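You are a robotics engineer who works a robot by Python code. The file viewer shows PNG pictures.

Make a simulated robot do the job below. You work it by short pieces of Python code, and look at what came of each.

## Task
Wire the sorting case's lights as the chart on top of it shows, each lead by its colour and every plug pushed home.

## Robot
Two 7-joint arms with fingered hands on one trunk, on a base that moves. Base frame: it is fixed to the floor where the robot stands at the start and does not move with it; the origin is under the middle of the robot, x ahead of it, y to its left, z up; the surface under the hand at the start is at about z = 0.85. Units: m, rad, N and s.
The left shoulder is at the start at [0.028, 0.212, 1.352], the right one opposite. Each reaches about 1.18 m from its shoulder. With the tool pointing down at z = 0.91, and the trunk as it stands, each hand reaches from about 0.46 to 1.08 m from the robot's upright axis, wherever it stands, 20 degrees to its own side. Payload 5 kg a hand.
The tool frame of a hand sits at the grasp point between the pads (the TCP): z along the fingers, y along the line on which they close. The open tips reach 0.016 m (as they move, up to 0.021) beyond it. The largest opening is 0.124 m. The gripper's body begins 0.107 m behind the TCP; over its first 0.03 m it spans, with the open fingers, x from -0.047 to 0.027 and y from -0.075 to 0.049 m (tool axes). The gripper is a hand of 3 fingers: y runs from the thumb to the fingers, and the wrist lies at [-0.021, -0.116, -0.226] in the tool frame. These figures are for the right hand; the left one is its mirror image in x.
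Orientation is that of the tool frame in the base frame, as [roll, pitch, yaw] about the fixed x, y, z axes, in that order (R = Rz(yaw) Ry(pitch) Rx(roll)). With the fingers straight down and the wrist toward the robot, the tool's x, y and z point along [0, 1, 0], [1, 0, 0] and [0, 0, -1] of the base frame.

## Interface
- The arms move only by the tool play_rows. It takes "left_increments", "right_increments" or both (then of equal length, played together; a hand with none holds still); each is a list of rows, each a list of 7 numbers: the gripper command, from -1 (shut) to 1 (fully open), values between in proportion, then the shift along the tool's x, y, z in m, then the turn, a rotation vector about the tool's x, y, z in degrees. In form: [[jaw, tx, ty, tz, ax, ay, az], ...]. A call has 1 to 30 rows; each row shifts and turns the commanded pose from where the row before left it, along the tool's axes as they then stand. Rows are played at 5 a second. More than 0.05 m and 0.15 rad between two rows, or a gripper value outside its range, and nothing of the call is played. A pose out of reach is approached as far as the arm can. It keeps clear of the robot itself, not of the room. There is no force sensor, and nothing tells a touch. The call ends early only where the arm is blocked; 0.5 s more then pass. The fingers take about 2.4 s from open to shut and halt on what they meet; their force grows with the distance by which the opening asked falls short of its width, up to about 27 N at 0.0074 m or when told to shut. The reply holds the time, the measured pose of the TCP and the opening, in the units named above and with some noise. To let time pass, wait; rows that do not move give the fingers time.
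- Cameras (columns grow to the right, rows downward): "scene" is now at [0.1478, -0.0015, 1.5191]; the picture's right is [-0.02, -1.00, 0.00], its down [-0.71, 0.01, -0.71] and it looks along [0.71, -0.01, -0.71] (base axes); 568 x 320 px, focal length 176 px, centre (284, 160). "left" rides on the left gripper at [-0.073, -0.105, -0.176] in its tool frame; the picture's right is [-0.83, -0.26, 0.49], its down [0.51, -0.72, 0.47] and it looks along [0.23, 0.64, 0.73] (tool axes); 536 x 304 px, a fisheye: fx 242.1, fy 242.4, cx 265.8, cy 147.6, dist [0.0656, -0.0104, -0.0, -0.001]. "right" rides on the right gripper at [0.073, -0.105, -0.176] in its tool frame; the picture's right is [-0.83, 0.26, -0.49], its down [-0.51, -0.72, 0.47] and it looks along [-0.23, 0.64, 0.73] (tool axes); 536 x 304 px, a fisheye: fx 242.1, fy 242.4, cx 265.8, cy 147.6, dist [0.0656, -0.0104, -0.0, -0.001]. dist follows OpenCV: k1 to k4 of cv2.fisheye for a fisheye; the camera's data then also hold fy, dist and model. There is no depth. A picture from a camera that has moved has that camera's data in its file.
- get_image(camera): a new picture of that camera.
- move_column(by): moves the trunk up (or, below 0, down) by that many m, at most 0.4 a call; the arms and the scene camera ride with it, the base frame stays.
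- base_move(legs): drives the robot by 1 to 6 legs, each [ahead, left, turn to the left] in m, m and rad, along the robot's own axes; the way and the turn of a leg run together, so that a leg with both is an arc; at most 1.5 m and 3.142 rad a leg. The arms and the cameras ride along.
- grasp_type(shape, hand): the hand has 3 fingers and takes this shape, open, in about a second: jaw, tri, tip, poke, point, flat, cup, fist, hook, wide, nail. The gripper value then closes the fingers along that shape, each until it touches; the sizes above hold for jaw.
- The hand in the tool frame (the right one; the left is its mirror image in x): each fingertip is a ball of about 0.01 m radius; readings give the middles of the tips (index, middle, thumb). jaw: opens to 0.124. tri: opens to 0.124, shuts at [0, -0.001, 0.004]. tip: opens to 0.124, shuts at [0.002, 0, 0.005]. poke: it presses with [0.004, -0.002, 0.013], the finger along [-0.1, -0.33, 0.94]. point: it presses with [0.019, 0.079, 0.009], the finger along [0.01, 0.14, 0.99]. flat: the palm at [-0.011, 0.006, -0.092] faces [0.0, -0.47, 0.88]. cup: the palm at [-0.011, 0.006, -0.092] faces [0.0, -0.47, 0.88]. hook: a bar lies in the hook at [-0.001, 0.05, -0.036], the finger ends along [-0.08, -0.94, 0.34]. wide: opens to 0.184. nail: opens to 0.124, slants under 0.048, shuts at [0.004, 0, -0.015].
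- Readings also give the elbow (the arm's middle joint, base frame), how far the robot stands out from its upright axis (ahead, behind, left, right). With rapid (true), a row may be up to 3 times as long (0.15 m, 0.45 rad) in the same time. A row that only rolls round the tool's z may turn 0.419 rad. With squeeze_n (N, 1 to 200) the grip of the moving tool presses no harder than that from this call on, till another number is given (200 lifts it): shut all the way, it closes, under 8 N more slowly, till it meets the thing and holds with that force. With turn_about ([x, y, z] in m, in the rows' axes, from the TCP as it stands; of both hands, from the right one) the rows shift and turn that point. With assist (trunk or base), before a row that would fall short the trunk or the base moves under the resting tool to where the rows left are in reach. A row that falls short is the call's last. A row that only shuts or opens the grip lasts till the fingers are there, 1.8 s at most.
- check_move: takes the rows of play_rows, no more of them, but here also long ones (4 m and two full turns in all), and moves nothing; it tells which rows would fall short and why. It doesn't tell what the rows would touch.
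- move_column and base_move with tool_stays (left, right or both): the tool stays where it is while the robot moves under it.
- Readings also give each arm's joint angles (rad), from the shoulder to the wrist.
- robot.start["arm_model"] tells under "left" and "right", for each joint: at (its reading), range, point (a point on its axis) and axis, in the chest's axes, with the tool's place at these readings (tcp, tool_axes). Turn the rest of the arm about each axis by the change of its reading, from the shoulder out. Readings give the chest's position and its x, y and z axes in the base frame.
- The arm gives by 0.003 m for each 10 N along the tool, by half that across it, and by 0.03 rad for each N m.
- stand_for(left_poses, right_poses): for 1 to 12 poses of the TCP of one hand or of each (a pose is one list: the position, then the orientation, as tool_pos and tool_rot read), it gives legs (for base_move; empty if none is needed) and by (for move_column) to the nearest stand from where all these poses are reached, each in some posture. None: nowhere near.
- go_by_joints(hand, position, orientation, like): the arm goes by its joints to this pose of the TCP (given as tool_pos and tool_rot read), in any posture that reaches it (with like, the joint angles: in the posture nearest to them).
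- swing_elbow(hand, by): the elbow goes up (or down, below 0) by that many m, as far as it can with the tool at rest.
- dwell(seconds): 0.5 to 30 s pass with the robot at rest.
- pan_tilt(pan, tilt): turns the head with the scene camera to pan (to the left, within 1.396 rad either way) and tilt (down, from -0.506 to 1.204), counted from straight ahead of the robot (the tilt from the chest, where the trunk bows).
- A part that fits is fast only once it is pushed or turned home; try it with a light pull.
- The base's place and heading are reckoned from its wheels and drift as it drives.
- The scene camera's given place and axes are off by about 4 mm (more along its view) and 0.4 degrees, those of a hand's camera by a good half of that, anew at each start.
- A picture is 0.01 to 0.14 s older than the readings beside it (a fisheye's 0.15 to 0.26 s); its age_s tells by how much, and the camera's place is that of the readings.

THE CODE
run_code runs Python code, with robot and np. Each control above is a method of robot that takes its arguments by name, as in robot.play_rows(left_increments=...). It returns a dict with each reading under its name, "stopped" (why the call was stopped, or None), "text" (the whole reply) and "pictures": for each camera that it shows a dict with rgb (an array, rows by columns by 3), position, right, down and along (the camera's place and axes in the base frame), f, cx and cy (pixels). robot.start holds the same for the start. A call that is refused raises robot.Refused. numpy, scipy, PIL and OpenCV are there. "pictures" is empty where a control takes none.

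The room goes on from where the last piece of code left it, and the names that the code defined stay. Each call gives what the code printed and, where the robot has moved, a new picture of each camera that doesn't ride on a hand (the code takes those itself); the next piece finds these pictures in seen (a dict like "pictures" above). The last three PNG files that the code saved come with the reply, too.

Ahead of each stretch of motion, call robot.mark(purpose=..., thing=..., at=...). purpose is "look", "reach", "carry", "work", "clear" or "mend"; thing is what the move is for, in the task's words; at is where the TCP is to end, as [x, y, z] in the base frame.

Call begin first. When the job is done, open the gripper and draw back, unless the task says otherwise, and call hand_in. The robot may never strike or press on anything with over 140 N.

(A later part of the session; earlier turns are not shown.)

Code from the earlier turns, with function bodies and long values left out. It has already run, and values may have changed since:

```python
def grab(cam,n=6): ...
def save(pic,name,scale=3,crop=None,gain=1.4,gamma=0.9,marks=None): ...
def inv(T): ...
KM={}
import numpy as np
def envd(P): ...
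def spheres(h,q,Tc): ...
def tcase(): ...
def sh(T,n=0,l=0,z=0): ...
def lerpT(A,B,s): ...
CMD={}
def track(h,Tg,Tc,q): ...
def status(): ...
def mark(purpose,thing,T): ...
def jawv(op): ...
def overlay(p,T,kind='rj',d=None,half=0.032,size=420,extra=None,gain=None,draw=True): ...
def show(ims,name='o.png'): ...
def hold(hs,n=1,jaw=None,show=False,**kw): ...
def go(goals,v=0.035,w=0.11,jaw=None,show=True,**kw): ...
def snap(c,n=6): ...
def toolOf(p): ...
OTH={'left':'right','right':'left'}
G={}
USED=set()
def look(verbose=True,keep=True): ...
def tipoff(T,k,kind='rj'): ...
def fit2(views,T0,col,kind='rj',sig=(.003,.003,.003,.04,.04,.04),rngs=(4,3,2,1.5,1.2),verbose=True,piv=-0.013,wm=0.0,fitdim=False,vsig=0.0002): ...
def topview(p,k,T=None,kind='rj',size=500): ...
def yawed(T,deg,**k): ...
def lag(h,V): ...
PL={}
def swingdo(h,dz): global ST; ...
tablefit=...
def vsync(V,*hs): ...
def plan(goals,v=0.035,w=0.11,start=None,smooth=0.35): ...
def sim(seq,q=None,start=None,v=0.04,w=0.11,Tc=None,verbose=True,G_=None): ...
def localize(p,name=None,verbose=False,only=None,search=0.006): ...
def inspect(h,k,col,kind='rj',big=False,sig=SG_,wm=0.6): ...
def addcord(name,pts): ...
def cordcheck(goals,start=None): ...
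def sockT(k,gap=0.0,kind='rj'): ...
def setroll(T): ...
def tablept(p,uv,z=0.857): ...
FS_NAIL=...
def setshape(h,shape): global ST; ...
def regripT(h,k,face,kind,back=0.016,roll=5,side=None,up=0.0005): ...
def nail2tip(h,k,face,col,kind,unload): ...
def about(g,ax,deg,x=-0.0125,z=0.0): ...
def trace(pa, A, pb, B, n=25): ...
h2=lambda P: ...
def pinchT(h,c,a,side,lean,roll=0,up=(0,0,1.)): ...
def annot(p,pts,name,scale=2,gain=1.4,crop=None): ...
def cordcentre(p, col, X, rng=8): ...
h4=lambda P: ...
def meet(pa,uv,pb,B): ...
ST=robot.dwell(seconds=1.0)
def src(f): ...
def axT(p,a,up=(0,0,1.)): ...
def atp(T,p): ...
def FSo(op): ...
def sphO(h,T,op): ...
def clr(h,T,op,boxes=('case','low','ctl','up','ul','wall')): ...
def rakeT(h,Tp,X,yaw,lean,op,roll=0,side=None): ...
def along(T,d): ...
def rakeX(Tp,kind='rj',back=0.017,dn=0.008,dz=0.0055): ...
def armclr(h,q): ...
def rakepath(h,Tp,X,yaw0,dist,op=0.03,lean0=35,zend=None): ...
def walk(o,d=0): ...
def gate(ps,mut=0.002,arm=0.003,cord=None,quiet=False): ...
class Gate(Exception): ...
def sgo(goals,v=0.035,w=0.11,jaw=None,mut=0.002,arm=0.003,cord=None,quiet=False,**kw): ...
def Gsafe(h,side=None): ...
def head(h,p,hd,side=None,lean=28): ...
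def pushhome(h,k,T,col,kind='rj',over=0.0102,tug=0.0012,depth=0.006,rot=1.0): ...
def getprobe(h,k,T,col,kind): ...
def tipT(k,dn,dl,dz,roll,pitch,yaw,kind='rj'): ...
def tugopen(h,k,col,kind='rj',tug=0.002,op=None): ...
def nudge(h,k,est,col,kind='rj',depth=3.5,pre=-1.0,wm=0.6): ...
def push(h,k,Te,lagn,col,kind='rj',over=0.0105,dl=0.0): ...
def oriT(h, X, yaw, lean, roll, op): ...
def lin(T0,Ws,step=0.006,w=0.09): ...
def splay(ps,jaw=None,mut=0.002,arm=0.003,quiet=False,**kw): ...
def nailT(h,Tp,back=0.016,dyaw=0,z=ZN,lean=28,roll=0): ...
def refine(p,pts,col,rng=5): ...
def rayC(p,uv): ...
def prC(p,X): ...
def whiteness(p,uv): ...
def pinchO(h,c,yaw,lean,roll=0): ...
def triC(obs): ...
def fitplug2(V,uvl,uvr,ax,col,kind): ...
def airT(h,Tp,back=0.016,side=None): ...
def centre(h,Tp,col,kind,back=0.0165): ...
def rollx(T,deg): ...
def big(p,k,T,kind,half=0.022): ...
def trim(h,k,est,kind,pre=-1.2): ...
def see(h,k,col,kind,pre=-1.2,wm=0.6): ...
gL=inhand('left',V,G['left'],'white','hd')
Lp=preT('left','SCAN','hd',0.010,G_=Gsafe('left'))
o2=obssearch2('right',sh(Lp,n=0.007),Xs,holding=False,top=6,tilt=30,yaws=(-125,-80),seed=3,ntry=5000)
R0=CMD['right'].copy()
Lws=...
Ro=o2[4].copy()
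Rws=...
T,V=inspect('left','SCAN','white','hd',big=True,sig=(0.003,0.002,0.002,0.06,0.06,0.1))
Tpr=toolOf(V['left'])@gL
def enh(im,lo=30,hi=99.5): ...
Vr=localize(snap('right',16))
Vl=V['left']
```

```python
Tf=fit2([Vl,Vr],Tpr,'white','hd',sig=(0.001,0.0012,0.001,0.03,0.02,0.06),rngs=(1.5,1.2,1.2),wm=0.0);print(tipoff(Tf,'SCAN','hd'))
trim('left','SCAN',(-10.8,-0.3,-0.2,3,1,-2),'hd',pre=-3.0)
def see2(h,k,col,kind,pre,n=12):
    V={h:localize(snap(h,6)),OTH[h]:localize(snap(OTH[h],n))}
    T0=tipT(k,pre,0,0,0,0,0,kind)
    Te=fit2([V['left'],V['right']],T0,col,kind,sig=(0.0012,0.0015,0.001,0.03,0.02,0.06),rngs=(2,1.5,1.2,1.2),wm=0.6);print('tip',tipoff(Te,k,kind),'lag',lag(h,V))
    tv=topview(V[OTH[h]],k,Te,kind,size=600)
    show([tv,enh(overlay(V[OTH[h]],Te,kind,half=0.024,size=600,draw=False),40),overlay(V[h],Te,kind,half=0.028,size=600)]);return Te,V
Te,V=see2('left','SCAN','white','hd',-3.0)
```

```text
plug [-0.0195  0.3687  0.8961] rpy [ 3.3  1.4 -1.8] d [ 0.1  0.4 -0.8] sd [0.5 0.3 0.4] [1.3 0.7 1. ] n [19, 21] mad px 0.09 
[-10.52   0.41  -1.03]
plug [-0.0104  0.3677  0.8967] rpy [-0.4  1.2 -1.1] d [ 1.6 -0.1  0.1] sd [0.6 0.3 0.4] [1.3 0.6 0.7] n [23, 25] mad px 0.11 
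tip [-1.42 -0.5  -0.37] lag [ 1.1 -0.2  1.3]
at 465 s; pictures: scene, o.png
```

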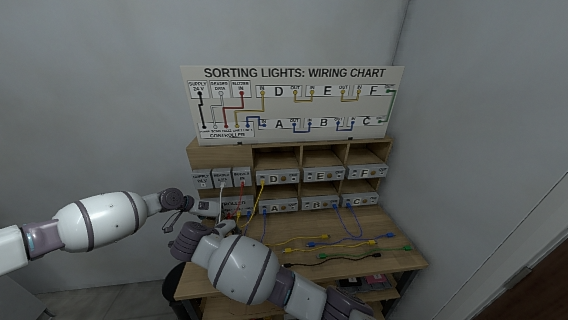

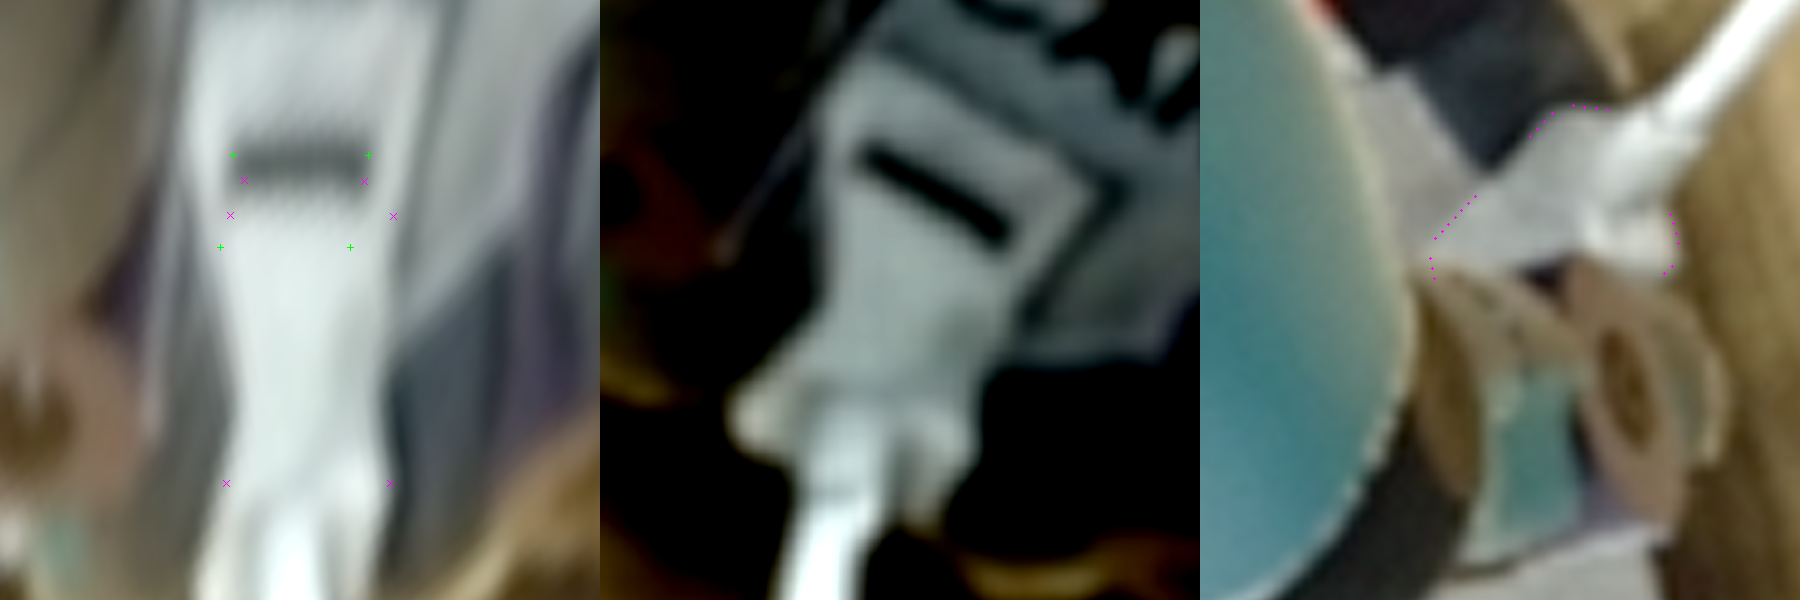

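```python
H=tipT('SCAN',-1.5,0,0,0,0,0,'hd')@inv(tipT('SCAN',-2.0,-0.15,-0.25,-0.3,0.7,-0.7,'hd'))@CMD['left']
mark('work','the white lead',sh(H,n=0.02))
go({'left':[H,sh(H,n=0.005)]},v=0.0025,w=0.04,show=False)
Te,V=see2('left','SCAN','white','hd',1.5)
```

```text
plug [-0.0072  0.3676  0.8973] rpy [ 0.3 -0.9  1.8] d [ 0.3 -0.8  0.2] sd [0.6 0.3 0.4] [1.2 0.6 0.7] n [20, 35] mad px 0.13 
tip [ 1.78 -0.11  0.58] lag [-1.7 -0.7  1.6]
at 466 s; pictures: scene, o.png
```

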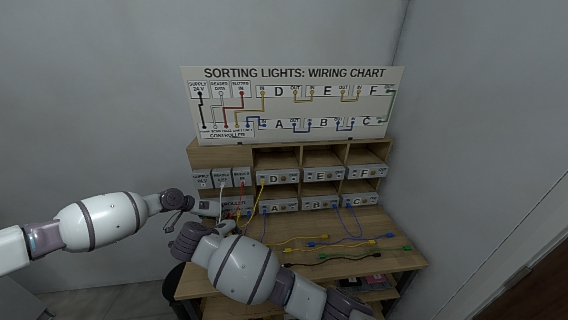

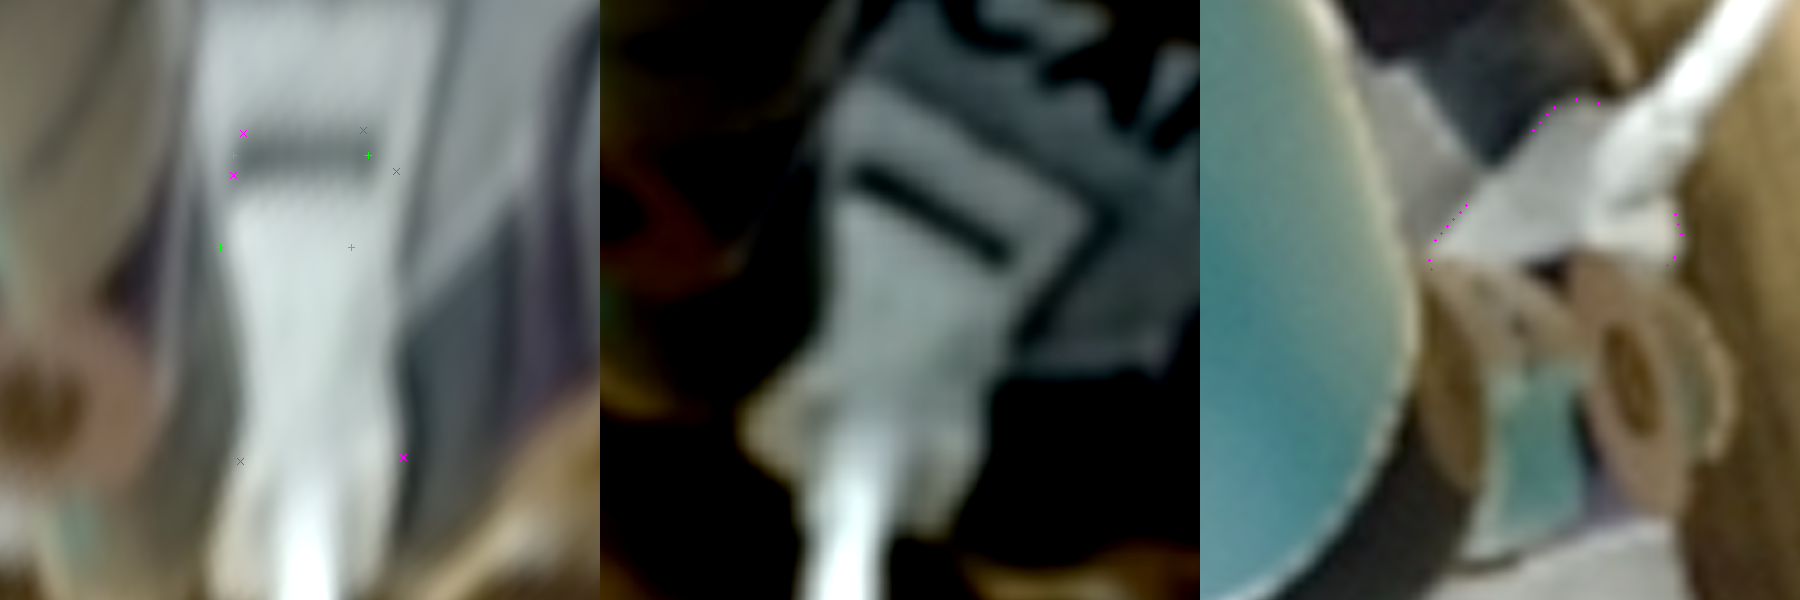

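```python
go({'left':[sh(CMD['left'],n=0.006,l=0.0004,z=-0.001)]},v=0.003,show=False,squeeze_n=200)
Te,V=see2('left','SCAN','white','hd',4.0);status()
```

```text
plug [-0.006   0.3665  0.8969] rpy [-0.8 -0.8  1.6] d [-1.  -1.9 -0.1] sd [0.7 0.4 0.5] [1.4 0.6 1.2] n [13, 25] mad px 0.10 
tip [ 2.97 -1.24  0.17] lag [-5.3 -2.5  2. ]
t 467.7
 left at [-0.0215  0.366   0.9024] off [-4.  -2.8  1.2] mm [-0.3 -0.3  0.9] deg open 0.0121 clr 0.055/0.029 q [ 1.4   1.03 -1.52  1.53  1.91 -0.51 -1.42] tips [[-2.8, 14.2, 5.2], [-3.0, -16.0, 3.5]]
 right at [-0.1882  0.2719  0.8999] off [0.8 0.2 1.6] mm [-0.1  0.  -0. ] deg open 0.0289 clr 0.128/0.069 q [ 0.94 -0.06 -1.16  1.58 -0.18 -1.92  1.19] tips [[1.3, 23.8, 5.6], [-0.3, -25.4, 3.6]]
at 468 s; pictures: scene, o.png
```

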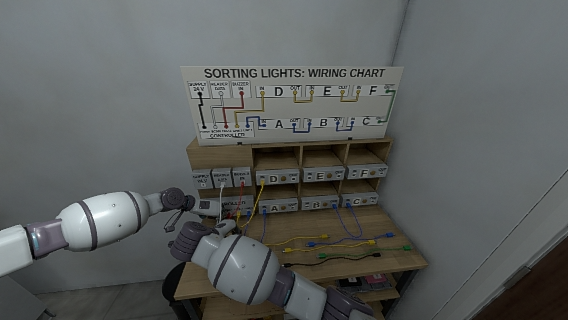

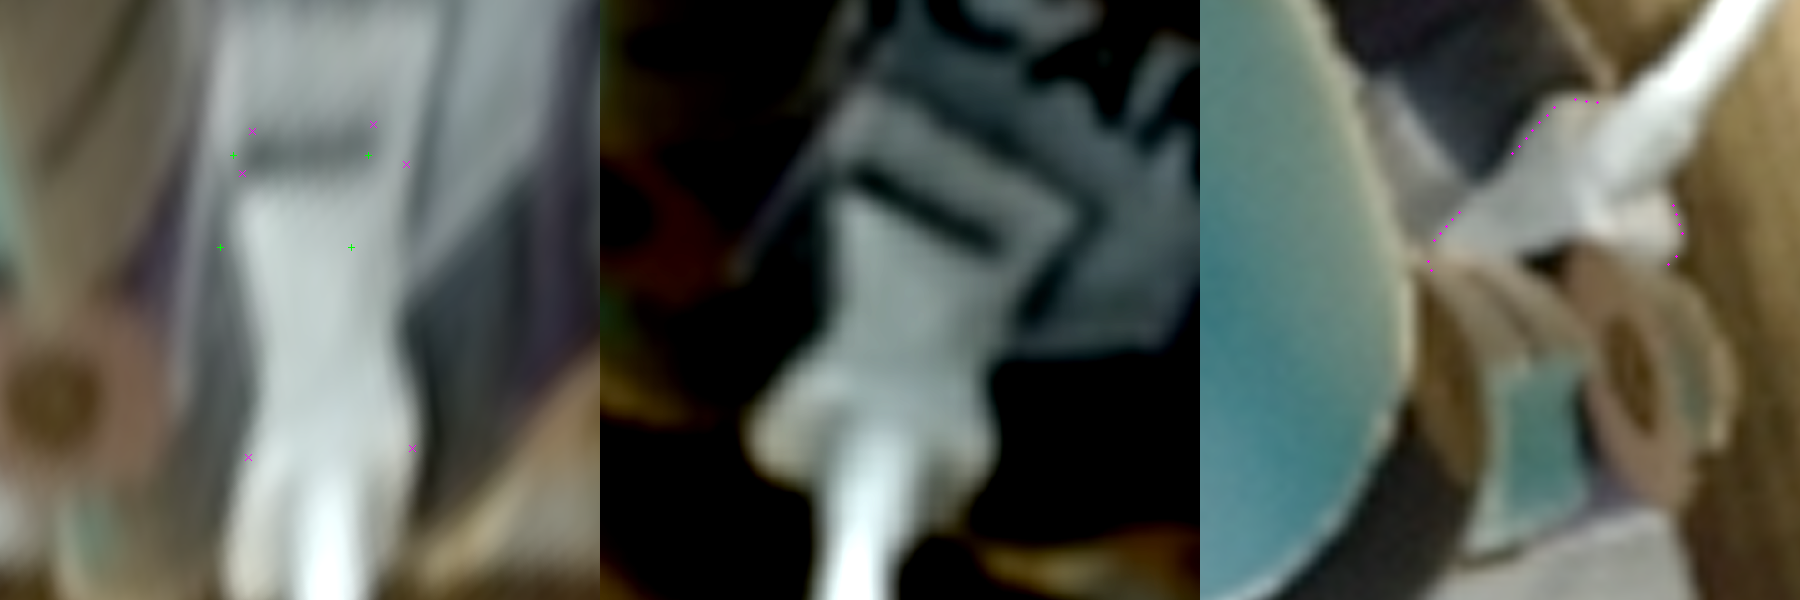

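```python
go({'left':[sh(CMD['left'],n=0.002,l=0.0018,z=-0.0004),sh(CMD['left'],n=0.0065,l=0.0025,z=-0.0012)]},v=0.003,show=False)
Te,V=see2('left','SCAN','white','hd',7.0);status()
```

```text
plug [-0.0006  0.3665  0.8967] rpy [-1.7 -0.8  0.9] d [ 1.4 -1.7 -0.4] sd [0.6 0.3 0.4] [1.3 0.7 1. ] n [22, 25] mad px 0.10 
tip [ 8.42 -1.39 -0.07] lag [-5.9 -4.   2.6]
t 468.7
 left at [-0.0162  0.3674  0.9031] off [-5.2 -3.9  3.1] mm [-0.3 -0.4  0.8] deg open 0.0118 clr 0.049/0.022 q [ 1.41  1.02 -1.54  1.51  1.94 -0.51 -1.46] tips [[-2.8, 14.2, 5.2], [-3.0, -16.0, 3.5]]
 right at [-0.188   0.272   0.8995] off [0.9 0.3 1.2] mm [ 0.  0. -0.] deg open 0.0289 clr 0.128/0.068 q [ 0.94 -0.06 -1.16  1.57 -0.18 -1.92  1.19] tips [[1.3, 23.8, 5.6], [-0.3, -25.4, 3.6]]
at 469 s; pictures: scene, o.png
```

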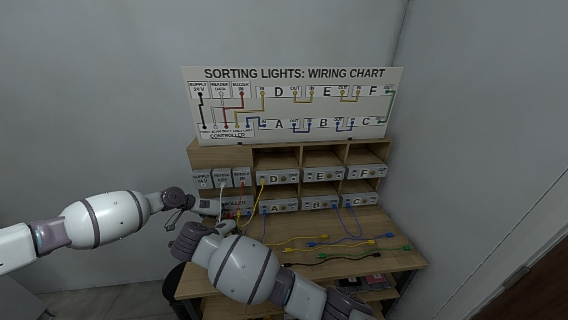

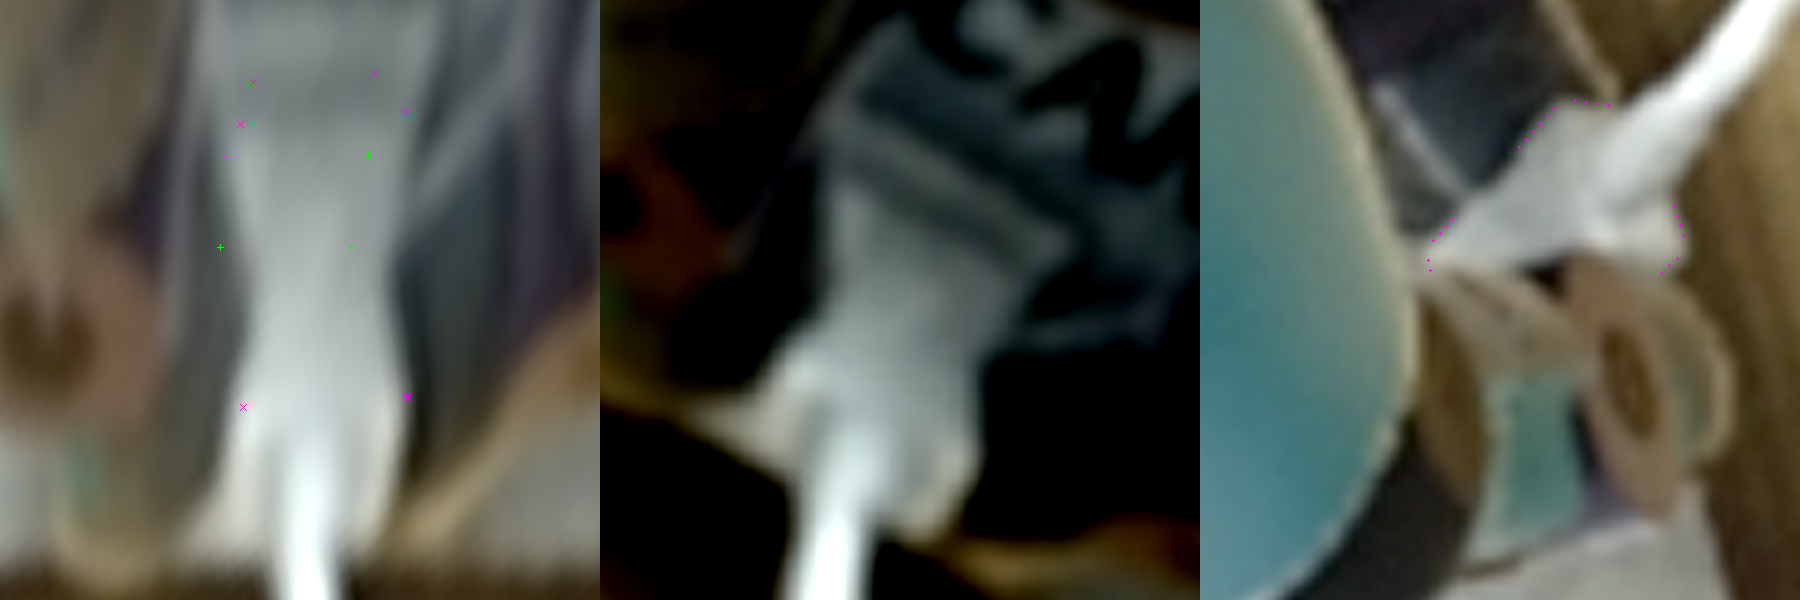

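```python
p0=toolOf(V['left'])[:3,3]
go({'left':[sh(CMD['left'],n=0.0045,l=0.0008,z=-0.0012)]},v=0.003,show=False)
Te,V=see2('left','SCAN','white','hd',8.7);status();print((toolOf(V['left'])[:3,3]-p0)*1000)
```

```text
plug [-0.0004  0.367   0.8968] rpy [-1.2 -1.4  1. ] d [-0.  -1.3 -0.4] sd [0.5 0.3 0.4] [1.3 0.7 0.8] n [22, 27] mad px 0.10 
tip [ 8.64 -0.88  0.16] lag [-9.8 -4.4  3.6]
t 469.7
 left at [-0.0152  0.3685  0.9016] off [-8.7 -3.6  2.8] mm [-0.4 -0.4  0.9] deg open 0.0119 clr 0.048/0.022 q [ 1.4   1.02 -1.53  1.49  1.95 -0.52 -1.47] tips [[-2.8, 14.2, 5.2], [-3.0, -16.0, 3.5]]
 right at [-0.1906  0.2712  0.8997] off [-1.6 -0.5  1.4] mm [-0.1  0.  -0. ] deg open 0.0289 clr 0.129/0.068 q [ 0.94 -0.06 -1.16  1.57 -0.18 -1.92  1.19] tips [[1.3, 23.8, 5.6], [-0.3, -25.4, 3.6]]
[ 0.61263807  0.44656669 -0.23347776]
at 470 s; pictures: scene, o.png
```

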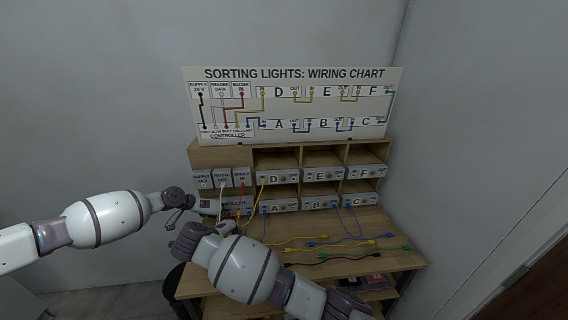

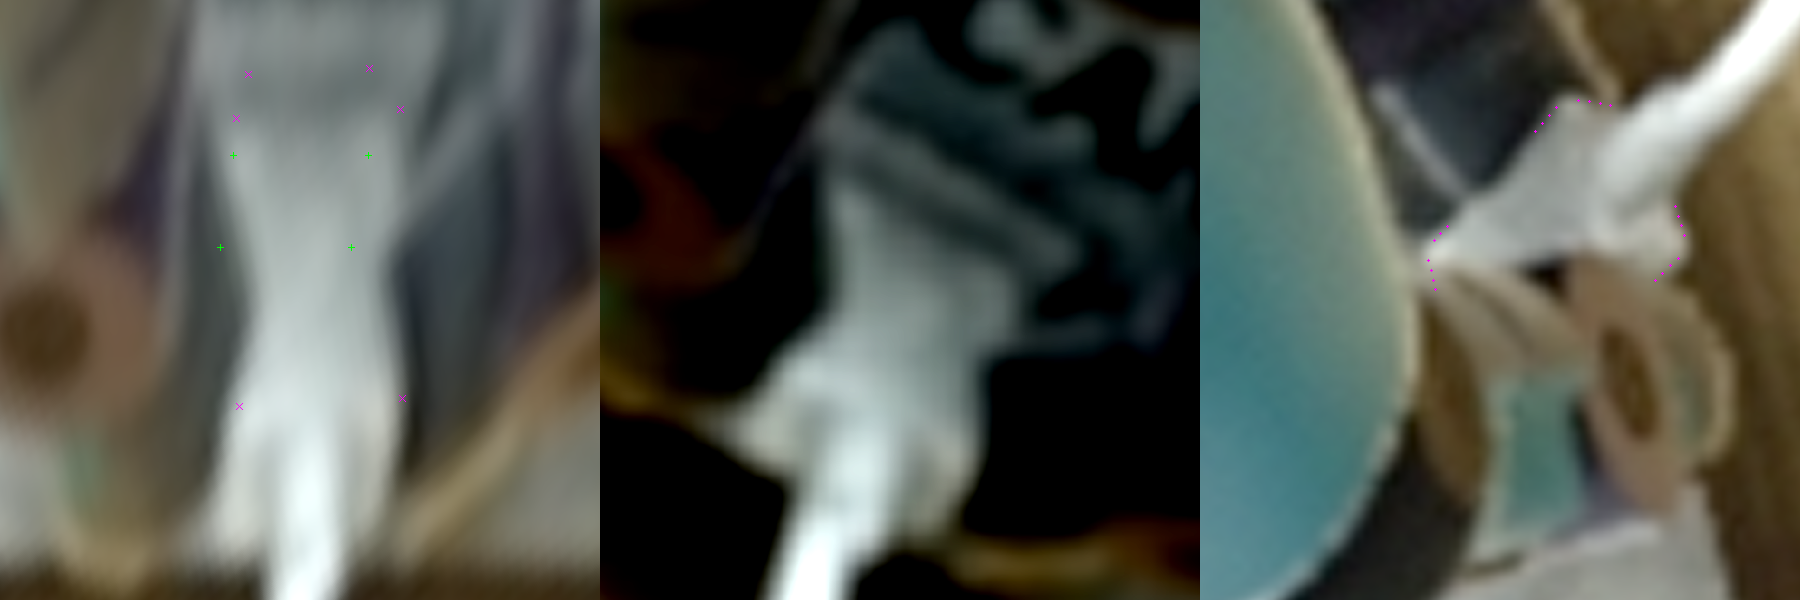

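```python
go({'left':[sh(CMD['left'],n=-0.011,l=-0.0038,z=0.003)]},v=0.005,show=False)
go({'left':[sh(CMD['left'],n=-0.0018)]},v=0.004,show=False)
Te,V=see2('left','SCAN','white','hd',8.7);p1=toolOf(V['left'])[:3,3];print((p1-p0)*1000)
```

```text
plug [-0.0001  0.3667  0.8967] rpy [-0.3 -1.  -0.5] d [ 0.2 -1.2 -0.4] sd [0.6 0.3 0.4] [1.3 0.7 0.8] n [25, 23] mad px 0.10 
tip [ 8.91 -1.44 -0.03] lag [ 2.2 -0.3  0.9]
[-0.22804236  0.66546797  0.14928803]
at 471 s; pictures: scene, o.png
```

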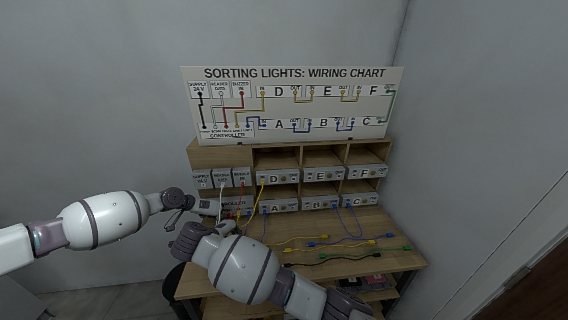

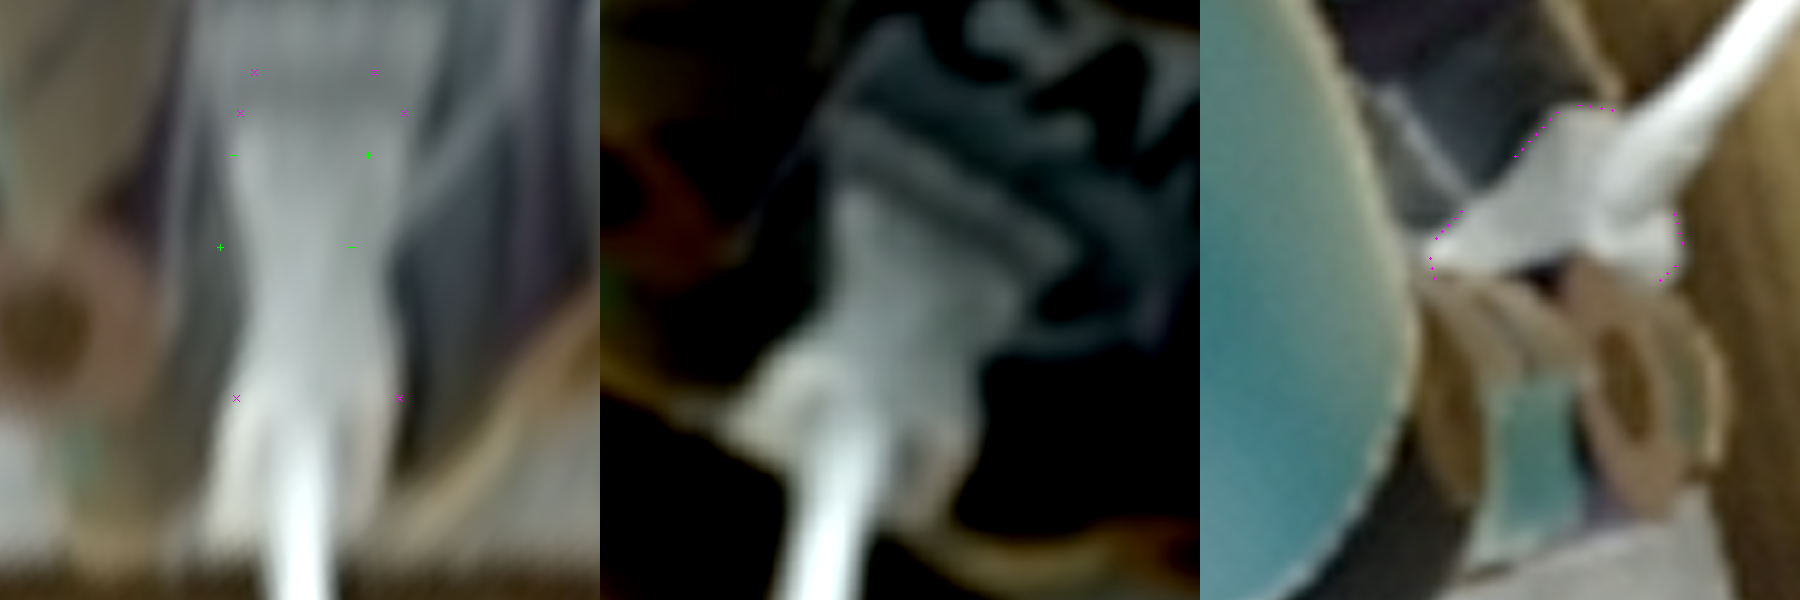

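```python
mark('clear','the white lead',sh(CMD['left'],n=-0.01,z=0.03))
go({'left':[sh(CMD['left'],n=0.0012)]},v=0.004,show=False,jaw={'left':jawv(0.026)})
hold(['left'],1,jaw={'left':jawv(0.026)});USED.add('SCAN')
V=look(verbose=False,keep=False);sc=grab('scene')
save(V['left'],'l.png',scale=2);save(V['right'],'r.png',scale=2);status()
```

```text
t 472.4
 left at [-0.0163  0.3669  0.9018] off [ 1.8 -1.4 -0. ] mm [-0.2  0.1  0.5] deg open 0.0266 clr 0.052/0.025 q [ 1.4   1.03 -1.54  1.52  1.92 -0.5  -1.44] tips [[-1.8, 22.4, 4.9], [-0.5, -25.3, 3.2]]
 right at [-0.1873  0.2727  0.8989] off [1.7 1.  0.6] mm [ 0.  0. -0.] deg open 0.0289 clr 0.127/0.067 q [ 0.94 -0.06 -1.16  1.57 -0.18 -1.92  1.19] tips [[1.3, 23.8, 5.6], [-0.3, -25.4, 3.6]]
at 472 s; pictures: scene, l.png, r.png
```

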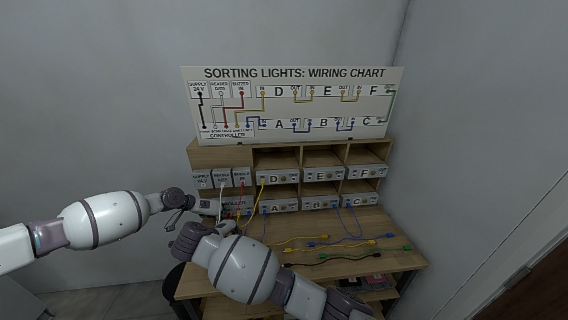

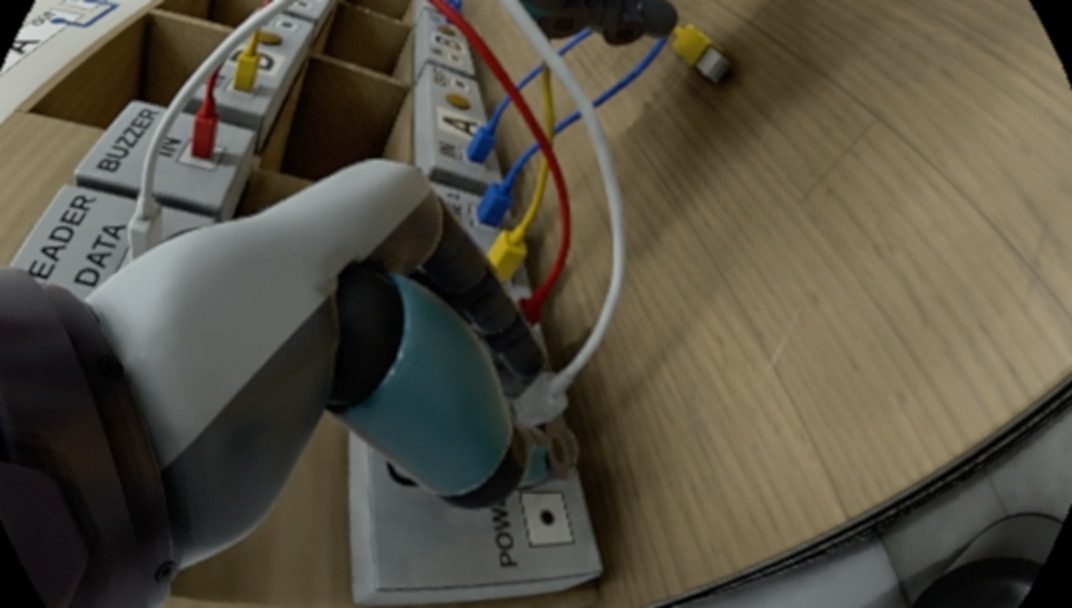

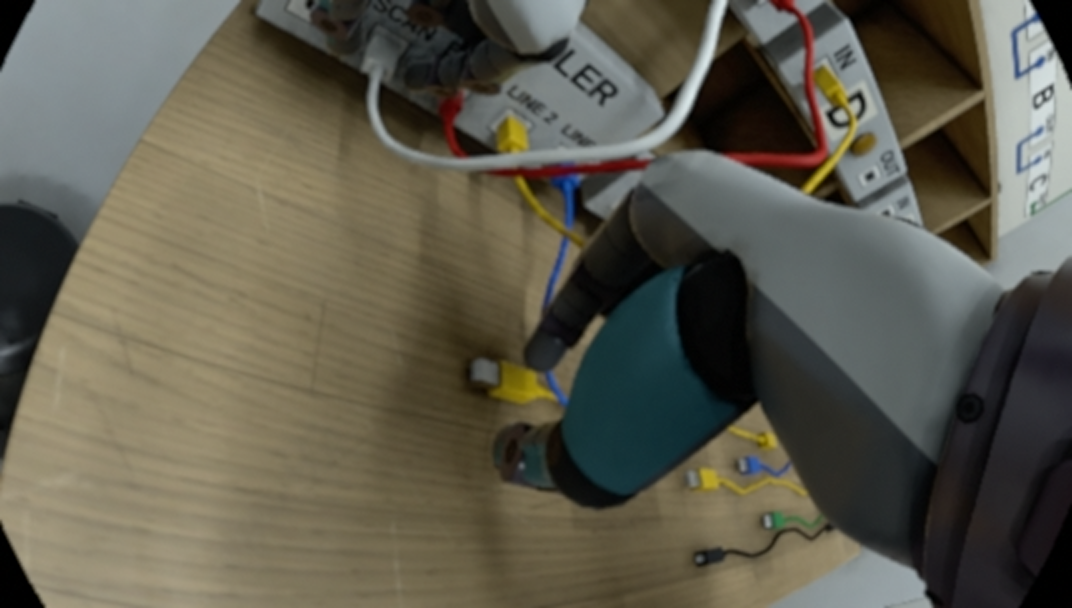

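```python
B1=np.array([(565,380),(595,340),(617,280),(617,210),(598,130),(560,65),(510,5),(490,-15)])/2
B2=np.array([(300,-8),(285,5),(235,40),(185,95),(155,150),(146,200)])/2
pts=[]
for u_,B in [((375,115),B1),((400,150),B1),((450,163),B1),((520,160),B1),((600,152),B1),((695,80),B2),((720,5),B2)]:
    m=meet(V['right'],np.array(u_)/2,V['left'],B);print(u_,m[0].round(3),m[1]);pts.append(m[0])
```

```text
(375, 115) [-0.061  0.361  0.894] 0.0
(400, 150) [-0.032  0.328  0.859] 0.03
(450, 163) [-0.133  0.348  0.943] 0.22000000000000003
(520, 160) [-0.146  0.337  0.967] 0.45
(600, 152) [-0.15   0.322  0.985] 10.34
(695, 80) [-0.126  0.307  1.028] 25.59
(720, 5) [-0.113  0.313  1.044] 0.24000000000000002
at 472 s; pictures: none, as the robot has not moved
```

```python
addcord('w',[[-0.005,0.368,0.897],[-0.03,0.367,0.897],[-0.061,0.361,0.894],[-0.105,0.355,0.91],[-0.133,0.348,0.943],[-0.146,0.337,0.967],[-0.15,0.32,1.0],[-0.135,0.312,1.03],[-0.113,0.313,1.044],[-0.07,0.317,1.07],[-0.035,0.319,1.077],[-0.005,0.319,1.077]])
L0=CMD['left'].copy();R0=CMD['right'].copy()
Lh=head('left',(-0.268,0.075,0.93),84)
Lws=[sh(L0,n=-0.008,z=0.032,l=0.002),sh(L0,n=-0.03,z=0.04,l=0.085),head('left',(-0.16,0.46,0.96),10),head('left',(-0.27,0.35,0.97),35),head('left',(-0.275,0.15,0.95),65),Lh]
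Rh=pinchO('right',(-0.26,-0.34,0.96),5,-5)
Rws=[sh(R0,n=-0.045,z=0.02,l=-0.03),head('right',(-0.27,0.05,0.95),-95),head('right',(-0.27,-0.2,0.96),-85),Rh]
gate(plan({'left':Lws,'right':Rws},0.035,0.11));cordcheck({'left':Lws,'right':Rws});sim([{'left':Lws,'right':Rws}]);
```

```text
rows 38 {'left': [0.054, 0.025, 0.0, 0.01], 'right': [-0.076, 0.067, 0.0, 0.022]} mut 0.060 cord {'left': 0.002, 'right': 0.016} GATE
cord clr {'left': np.float64(0.002), 'right': np.float64(0.016)} {'left': 0, 'right': 0}
 n 33 l arm 0.054 hand 0.025 lim 0.00 err 0.009 elb [-0.36  0.44  1.13]| r arm -0.085 hand 0.067 lim 0.00 err 0.024 elb [-0.79 -0.51  1.17]| mut 0.060 (0, 10, 10)
at 472 s; pictures: none, as the robot has not moved
```

```python
def diag(h,Ws,v=0.035,w=0.11,every=4,q=None,start=None):
    ps=plan({h:Ws},v,w,start=start) if start else plan({h:Ws},v,w);Tc=tcase();q=np.array(ST[h+'_joint angles']) if q is None else q
    for i,T in enumerate(ps[h]):
        q,e=track(h,T,Tc,q)
        if i%every==0 or i==len(ps[h])-1:
            _,P,r_=spheres(h,q,Tc);m=np.minimum(q-KM[h]['lo'],KM[h]['hi']-q)
            print(i,T[:3,3].round(2),q.round(2),'j%d %.2f'%(m.argmin()+1,m.min()),'arm %.3f'%(envd(P)-r_)[:10].min(),'elb',P[2].round(2))
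    return q
Lws=[sh(L0,n=-0.008,z=0.032,l=0.002),sh(L0,n=-0.03,z=0.04,l=0.085),head('left',(-0.15,0.45,0.94),5),head('left',(-0.235,0.35,0.925),25),head('left',(-0.26,0.17,0.93),55),Lh]
diag('left',Lws)
Rws=[yawed(sh(R0,n=-0.04,z=0.012,l=-0.03),12),head('right',(-0.25,0.08,0.925),-75),head('right',(-0.26,-0.2,0.93),-80),pinchO('right',(-0.255,-0.33,0.93),0,-10)]
diag('right',Rws);
```

```text
0 [-0.02  0.37  0.9 ] [ 1.41  1.03 -1.54  1.52  1.91 -0.49 -1.42] j5 0.95 arm 0.054 elb [-0.47  0.71  1.25]
4 [-0.03  0.39  0.93] [ 1.44  1.09 -1.54  1.58  1.91 -0.52 -1.39] j4 0.93 arm 0.069 elb [-0.49  0.73  1.26]
8 [-0.1   0.45  0.94] [ 1.42  1.27 -1.54  1.74  1.9  -0.52 -1.4 ] j4 0.77 arm 0.156 elb [-0.56  0.78  1.29]
12 [-0.2   0.39  0.93] [ 1.42  1.34 -1.64  2.11  0.91 -0.49 -0.26] j4 0.41 arm 0.207 elb [-0.59  0.79  1.29]
16 [-0.25  0.28  0.93] [ 1.25  1.09 -1.51  2.29  0.34 -1.06  0.53] j4 0.22 arm 0.204 elb [-0.51  0.73  1.22]
20 [-0.26  0.16  0.93] [ 1.22  0.68 -1.47  2.22  0.25 -1.65  0.86] j4 0.29 arm 0.203 elb [-0.41  0.58  1.14]
24 [-0.27  0.09  0.93] [ 1.18  0.41 -1.42  2.04  0.24 -2.    1.08] j6 0.01 arm 0.174 elb [-0.39  0.47  1.09]
27 [-0.27  0.08  0.93] [ 1.26  0.36 -1.49  1.99  0.33 -2.01  1.21] j6 0.00 arm 0.189 elb [-0.37  0.44  1.11]
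0 [-0.19  0.27  0.9 ] [ 0.94 -0.06 -1.16  1.57 -0.18 -1.92  1.19] j6 0.08 arm 0.128 elb [-0.5  -0.04  1.  ]
4 [-0.22  0.25  0.91] [ 0.92  0.05 -1.19  1.76 -0.14 -1.89  1.1 ] j6 0.11 arm 0.138 elb [-0.51 -0.09  0.99]
8 [-0.24  0.13  0.92] [ 0.97  0.31 -1.22  2.    0.02 -1.83  0.8 ] j6 0.18 arm 0.162 elb [-0.52 -0.22  1.02]
12 [-0.25  0.01  0.93] [ 0.98  0.58 -1.18  2.14  0.13 -1.72  0.66] j6 0.29 arm 0.089 elb [-0.56 -0.34  1.05]
16 [-0.26 -0.12  0.93] [ 0.93  0.84 -1.09  2.19  0.22 -1.55  0.65] j4 0.32 arm -0.003 elb [-0.63 -0.43  1.1 ]
20 [-0.26 -0.25  0.93] [ 0.88  1.1  -0.97  2.14  0.43 -1.28  0.68] j4 0.37 arm -0.072 elb [-0.71 -0.5   1.17]
24 [-0.25 -0.33  0.93] [ 0.84  1.24 -0.89  2.03  0.67 -1.05  0.7 ] j4 0.48 arm -0.097 elb [-0.75 -0.52  1.22]
25 [-0.25 -0.33  0.93] [ 0.84  1.24 -0.89  2.02  0.68 -1.04  0.7 ] j4 0.49 arm -0.098 elb [-0.76 -0.52  1.22]
at 472 s; pictures: none, as the robot has not moved
```

```python
Lh=pinchO('left',(-0.268,0.062,0.935),0,0)
Lws=[sh(L0,n=-0.008,z=0.032,l=0.002),sh(L0,n=-0.03,z=0.04,l=0.085),head('left',(-0.15,0.45,0.94),5),head('left',(-0.235,0.35,0.925),25,lean=22)]
Lws2=[pinchO('left',(-0.26,0.17,0.93),-30,8),Lh]
Rws=[yawed(sh(R0,n=-0.04,z=0.012,l=-0.03),12),head('right',(-0.245,0.12,0.925),-78),head('right',(-0.25,0.02,0.93),-80,lean=15)]
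Rws2=[pinchO('right',(-0.255,-0.3,0.935),0,0)]
Lpk=pinchO('left',(-0.268,0.062,0.862),0,0)
Lup=pinchO('left',(-0.24,-0.035,1.12),-12,10)
Rpk=pinchO('right',(-0.265,-0.29,0.87),0,12)
Rup=pinchO('right',(-0.235,-0.2,1.13),8,-20)
Ldn=pinchO('left',(-0.26,0.05,0.87),0,-12)
for sw in (-0.08,-0.12):
    print(sw)
    sim([{'left':Lws,'right':Rws},{'swing':('right',sw)},{'left':Lws2,'right':Rws2},{'left':[Lpk]},{'left':[Lup]},{'right':[Rpk]},{'left':[Ldn],'right':[Rup]}]);
```

```text
-0.08
 n 17 l arm 0.054 hand 0.025 lim 0.32 err 0.000 elb [-0.57  0.78  1.28]| r arm 0.088 hand 0.067 lim 0.08 err 0.000 elb [-0.58 -0.34  1.04]| mut 0.060 (0, 10, 10) 
 n 18 l arm 0.202 hand 0.097 lim 0.27 err 0.000 elb [-0.4   0.52  1.11]| r arm -0.014 hand 0.104 lim 0.32 err 0.000 elb [-0.78 -0.44  1.05]| mut 0.166 (18, 10, 10) 
 n 3 l arm 0.153 hand 0.042 lim 0.28 err 0.000 elb [-0.41  0.53  1.09]| mut 0.166 (0, 10, 10) 
 n 10 l arm 0.153 hand 0.042 lim 0.07 err 0.000 elb [-0.31  0.39  1.22]| mut 0.120 (6, 10, 10) 
 n 3 r arm -0.014 hand 0.048 lim 0.50 err 0.000 elb [-0.81 -0.42  1.03]| mut 0.143 (0, 10, 8) 
 n 10 l arm 0.149 hand 0.048 lim 0.07 err 0.000 elb [-0.44  0.56  1.07]| r arm -0.012 hand 0.048 lim 0.20 err 0.000 elb [-0.61 -0.42  1.1 ]| mut 0.066 (5, 10, 10) 
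-0.12
 n 17 l arm 0.054 hand 0.025 lim 0.32 err 0.000 elb [-0.57  0.78  1.28]| r arm 0.088 hand 0.067 lim 0.08 err 0.000 elb [-0.58 -0.34  1.04]| mut 0.060 (0, 10, 10) 
 n 18 l arm 0.202 hand 0.097 lim 0.27 err 0.000 elb [-0.4   0.52  1.11]| r arm 0.072 hand 0.104 lim 0.31 err 0.000 elb [-0.77 -0.35  0.97]| mut 0.166 (18, 10, 10) 
 n 3 l arm 0.153 hand 0.042 lim 0.28 err 0.000 elb [-0.41  0.53  1.09]| mut 0.166 (0, 10, 10) 
 n 10 l arm 0.153 hand 0.042 lim 0.07 err 0.000 elb [-0.31  0.39  1.22]| mut 0.120 (6, 10, 10) 
 n 3 r arm 0.055 hand 0.048 lim 0.50 err 0.000 elb [-0.8  -0.32  0.95]| mut 0.138 (0, 10, 8) 
 n 10 l arm 0.149 hand 0.048 lim 0.07 err 0.000 elb [-0.44  0.56  1.07]| r arm 0.055 hand 0.048 lim 0.10 err 0.000 elb [-0.6  -0.36  1.05]| mut 0.066 (5, 10, 10)
at 472 s; pictures: none, as the robot has not moved
```

```python
mark('clear','the white lead',Lws[-1])
sgo({'left':Lws,'right':Rws},v=0.035)
mark('reach','the black lead',Lpk)
swingdo('right',-0.115)
sgo({'left':Lws2,'right':Rws2},v=0.035,jaw={'left':1.0,'right':jawv(0.03)})
setshape('left','nail')
V=look();vsync(V,'left','right');status()
Tb=tablefit('left',V,PL['blkL'],'black','dc');Tbr=tablefit('right',V,PL['blkR'],'black','dc');PL['blkL']=Tb;PL['blkR']=Tbr
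show([overlay(V['left'],Tb,'dc'),overlay(V['right'],Tbr,'dc')])
save(V['left'],'l.png',scale=2);save(V['right'],'r.png',scale=2)
```

```text
rows 19 {'left': [0.054, 0.025, 0.322, 0.0], 'right': [0.088, 0.067, 0.082, 0.0]} mut 0.060 cord {'left': 0.002, 'right': 0.016} OK
swing None [-0.638 -0.25   0.949]
rows 20 {'left': [0.196, 0.097, 0.266, 0.0], 'right': [0.007, 0.104, 0.314, 0.0]} mut 0.166 cord {'left': 0.064, 'right': 0.078} OK
left Aout Bin SUP A Ao Di Bi tSUP tDATA tBZin | dropped  [ 0.2  0.4 -1.7  0.   0.2 -0.2] e 0.7
right Fout cBin Bo Fo Ci | dropped  [-1.   0.5  0.8 -0.1 -0.7  0.3] e 0.5
sync left [-1.7  0.6 -0.5] [-0.01  0.45  0.47]; sync right [ 1.3  2.1 -0.7] [-0.01  0.05 -0.03]; 
t 483.1
 left at [-0.2669  0.0646  0.9383] off [ 1.7  1.  -0.7] mm [-0.  0. -0.] deg open 0.1199 clr 0.195/0.113 q [ 1.17  0.53 -1.34  2.13  0.39 -1.73  1.48] tips [[0.9, 70.3, 3.6], [-1.3, -71.9, 2.6]]
 right at [-0.2518 -0.3002  0.9404] off [ 0.9 -1.4  1.6] mm [-0.  -0.  -0.1] deg open 0.0300 clr 0.013/0.113 q [ 0.38  0.79 -0.1   2.01  0.7  -1.33  0.27] tips [[0.5, 24.8, 5.2], [-0.2, -26.9, 2.9]]
plug [-0.267   0.0766  0.8569] rpy [ 0.  -0.  89.5] d [-0.  -0.1  0. ] sd [0.3 0.2 0.2] [0.1 0.1 0.7] n [50] mad px 0.12 
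plug [-0.2669 -0.3244  0.8569] rpy [ -0.    0.  -90.6] d [0.1 0.5 0. ] sd [0.3 0.2 0.2] [0.1 0.1 0.6] n [52] mad px 0.09
at 483 s; pictures: scene, o.png, l.png, r.png
```

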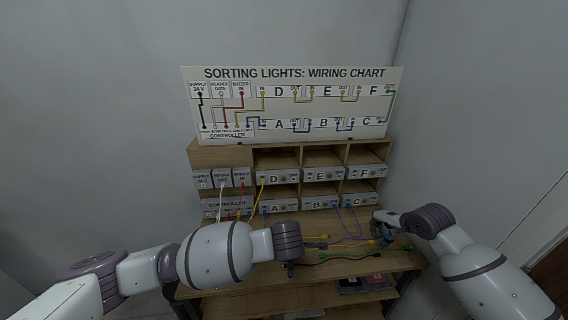

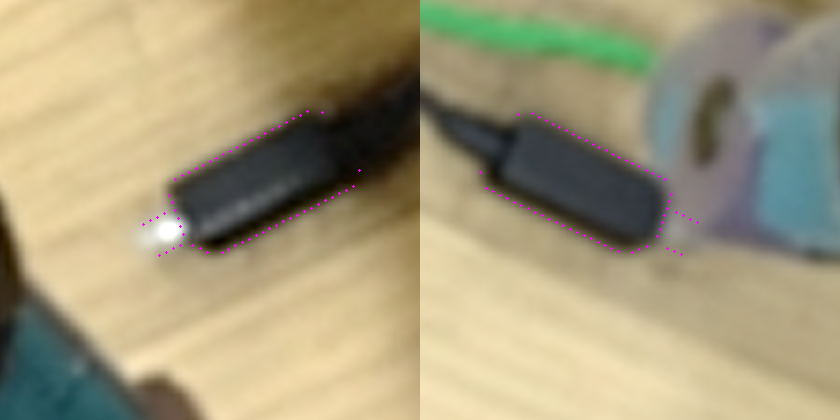

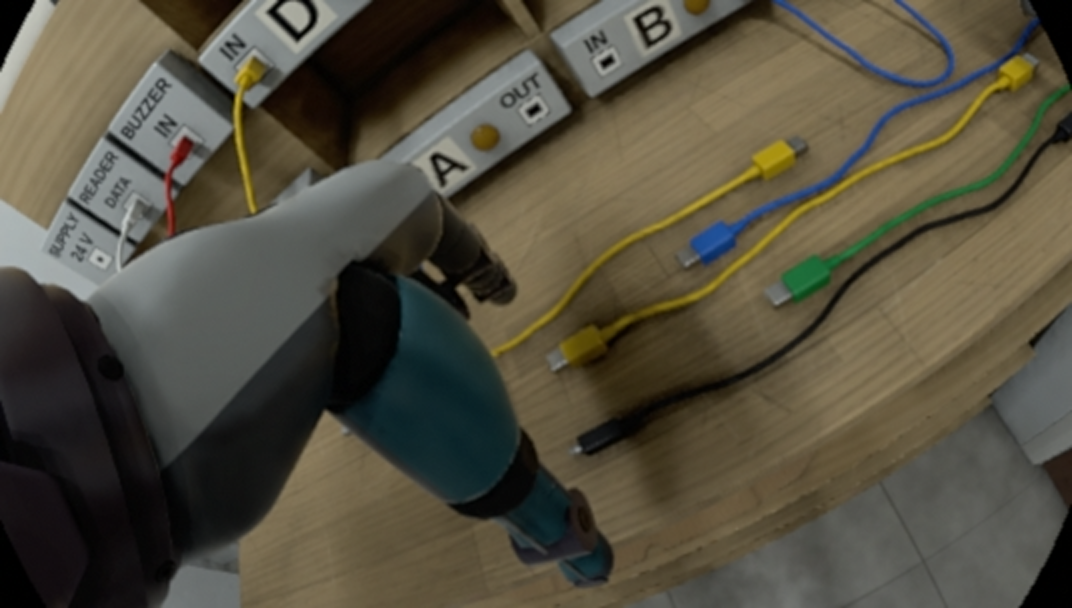

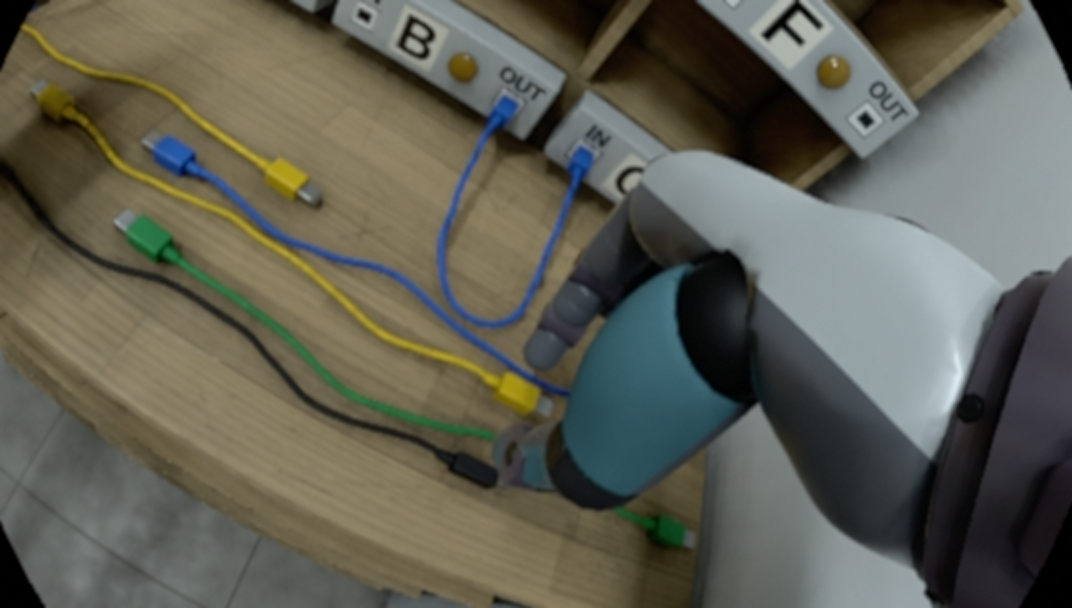

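```python
FS=FS_NAIL
gl=nailT('left',Tb,0.017,0,0.8602,0,1.5);print(gl.round(3))
hold(['left'],1,jaw={'left':jawv(0.023)}) if False else None
splay({'left':lin(CMD['left'],[sh(gl,z=0.04),sh(gl,z=0.018)],step=[0.006,0.004])},jaw={'left':jawv(0.023)},quiet=True)
V=look(verbose=False);vsync(V,'left');status()
Tb2=tablefit('left',V,Tb,'black','dc')
show([overlay(V['left'],Tb2,'dc')])
```

```text
[[ 0.009  1.     0.026 -0.266]
 [ 1.    -0.009 -0.     0.063]
 [ 0.     0.026 -1.     0.844]
 [ 0.     0.     0.     1.   ]]
sync left [-0.3 -0.5  2. ] [ 0.11 -0.02 -0.22]; 
t 486.6
 left at [-0.2649  0.0632  0.8615] off [ 1.7  0.4 -2.7] mm [0. 0. 0.] deg open 0.0245 clr 0.145/0.035 q [ 1.09  0.54 -1.41  2.05  0.26 -1.61  1.51] tips [[-4.8, 22.1, -14.6], [-2.4, -21.8, -17.0]]
 right at [-0.2518 -0.3002  0.9404] off [ 0.9 -1.4  1.6] mm [-0.  -0.  -0.1] deg open 0.0300 clr 0.012/0.115 q [ 0.39  0.79 -0.1   2.01  0.7  -1.33  0.27] tips [[0.5, 24.8, 5.2], [-0.2, -26.9, 2.9]]
plug [-0.2668  0.0762  0.8569] rpy [ 0.  -0.  88.7] d [-0.4  0.  -0. ] sd [0.4 0.6 0.2] [0.1 0.1 3.2] n [10] mad px 0.04
at 487 s; pictures: scene, o.png
```

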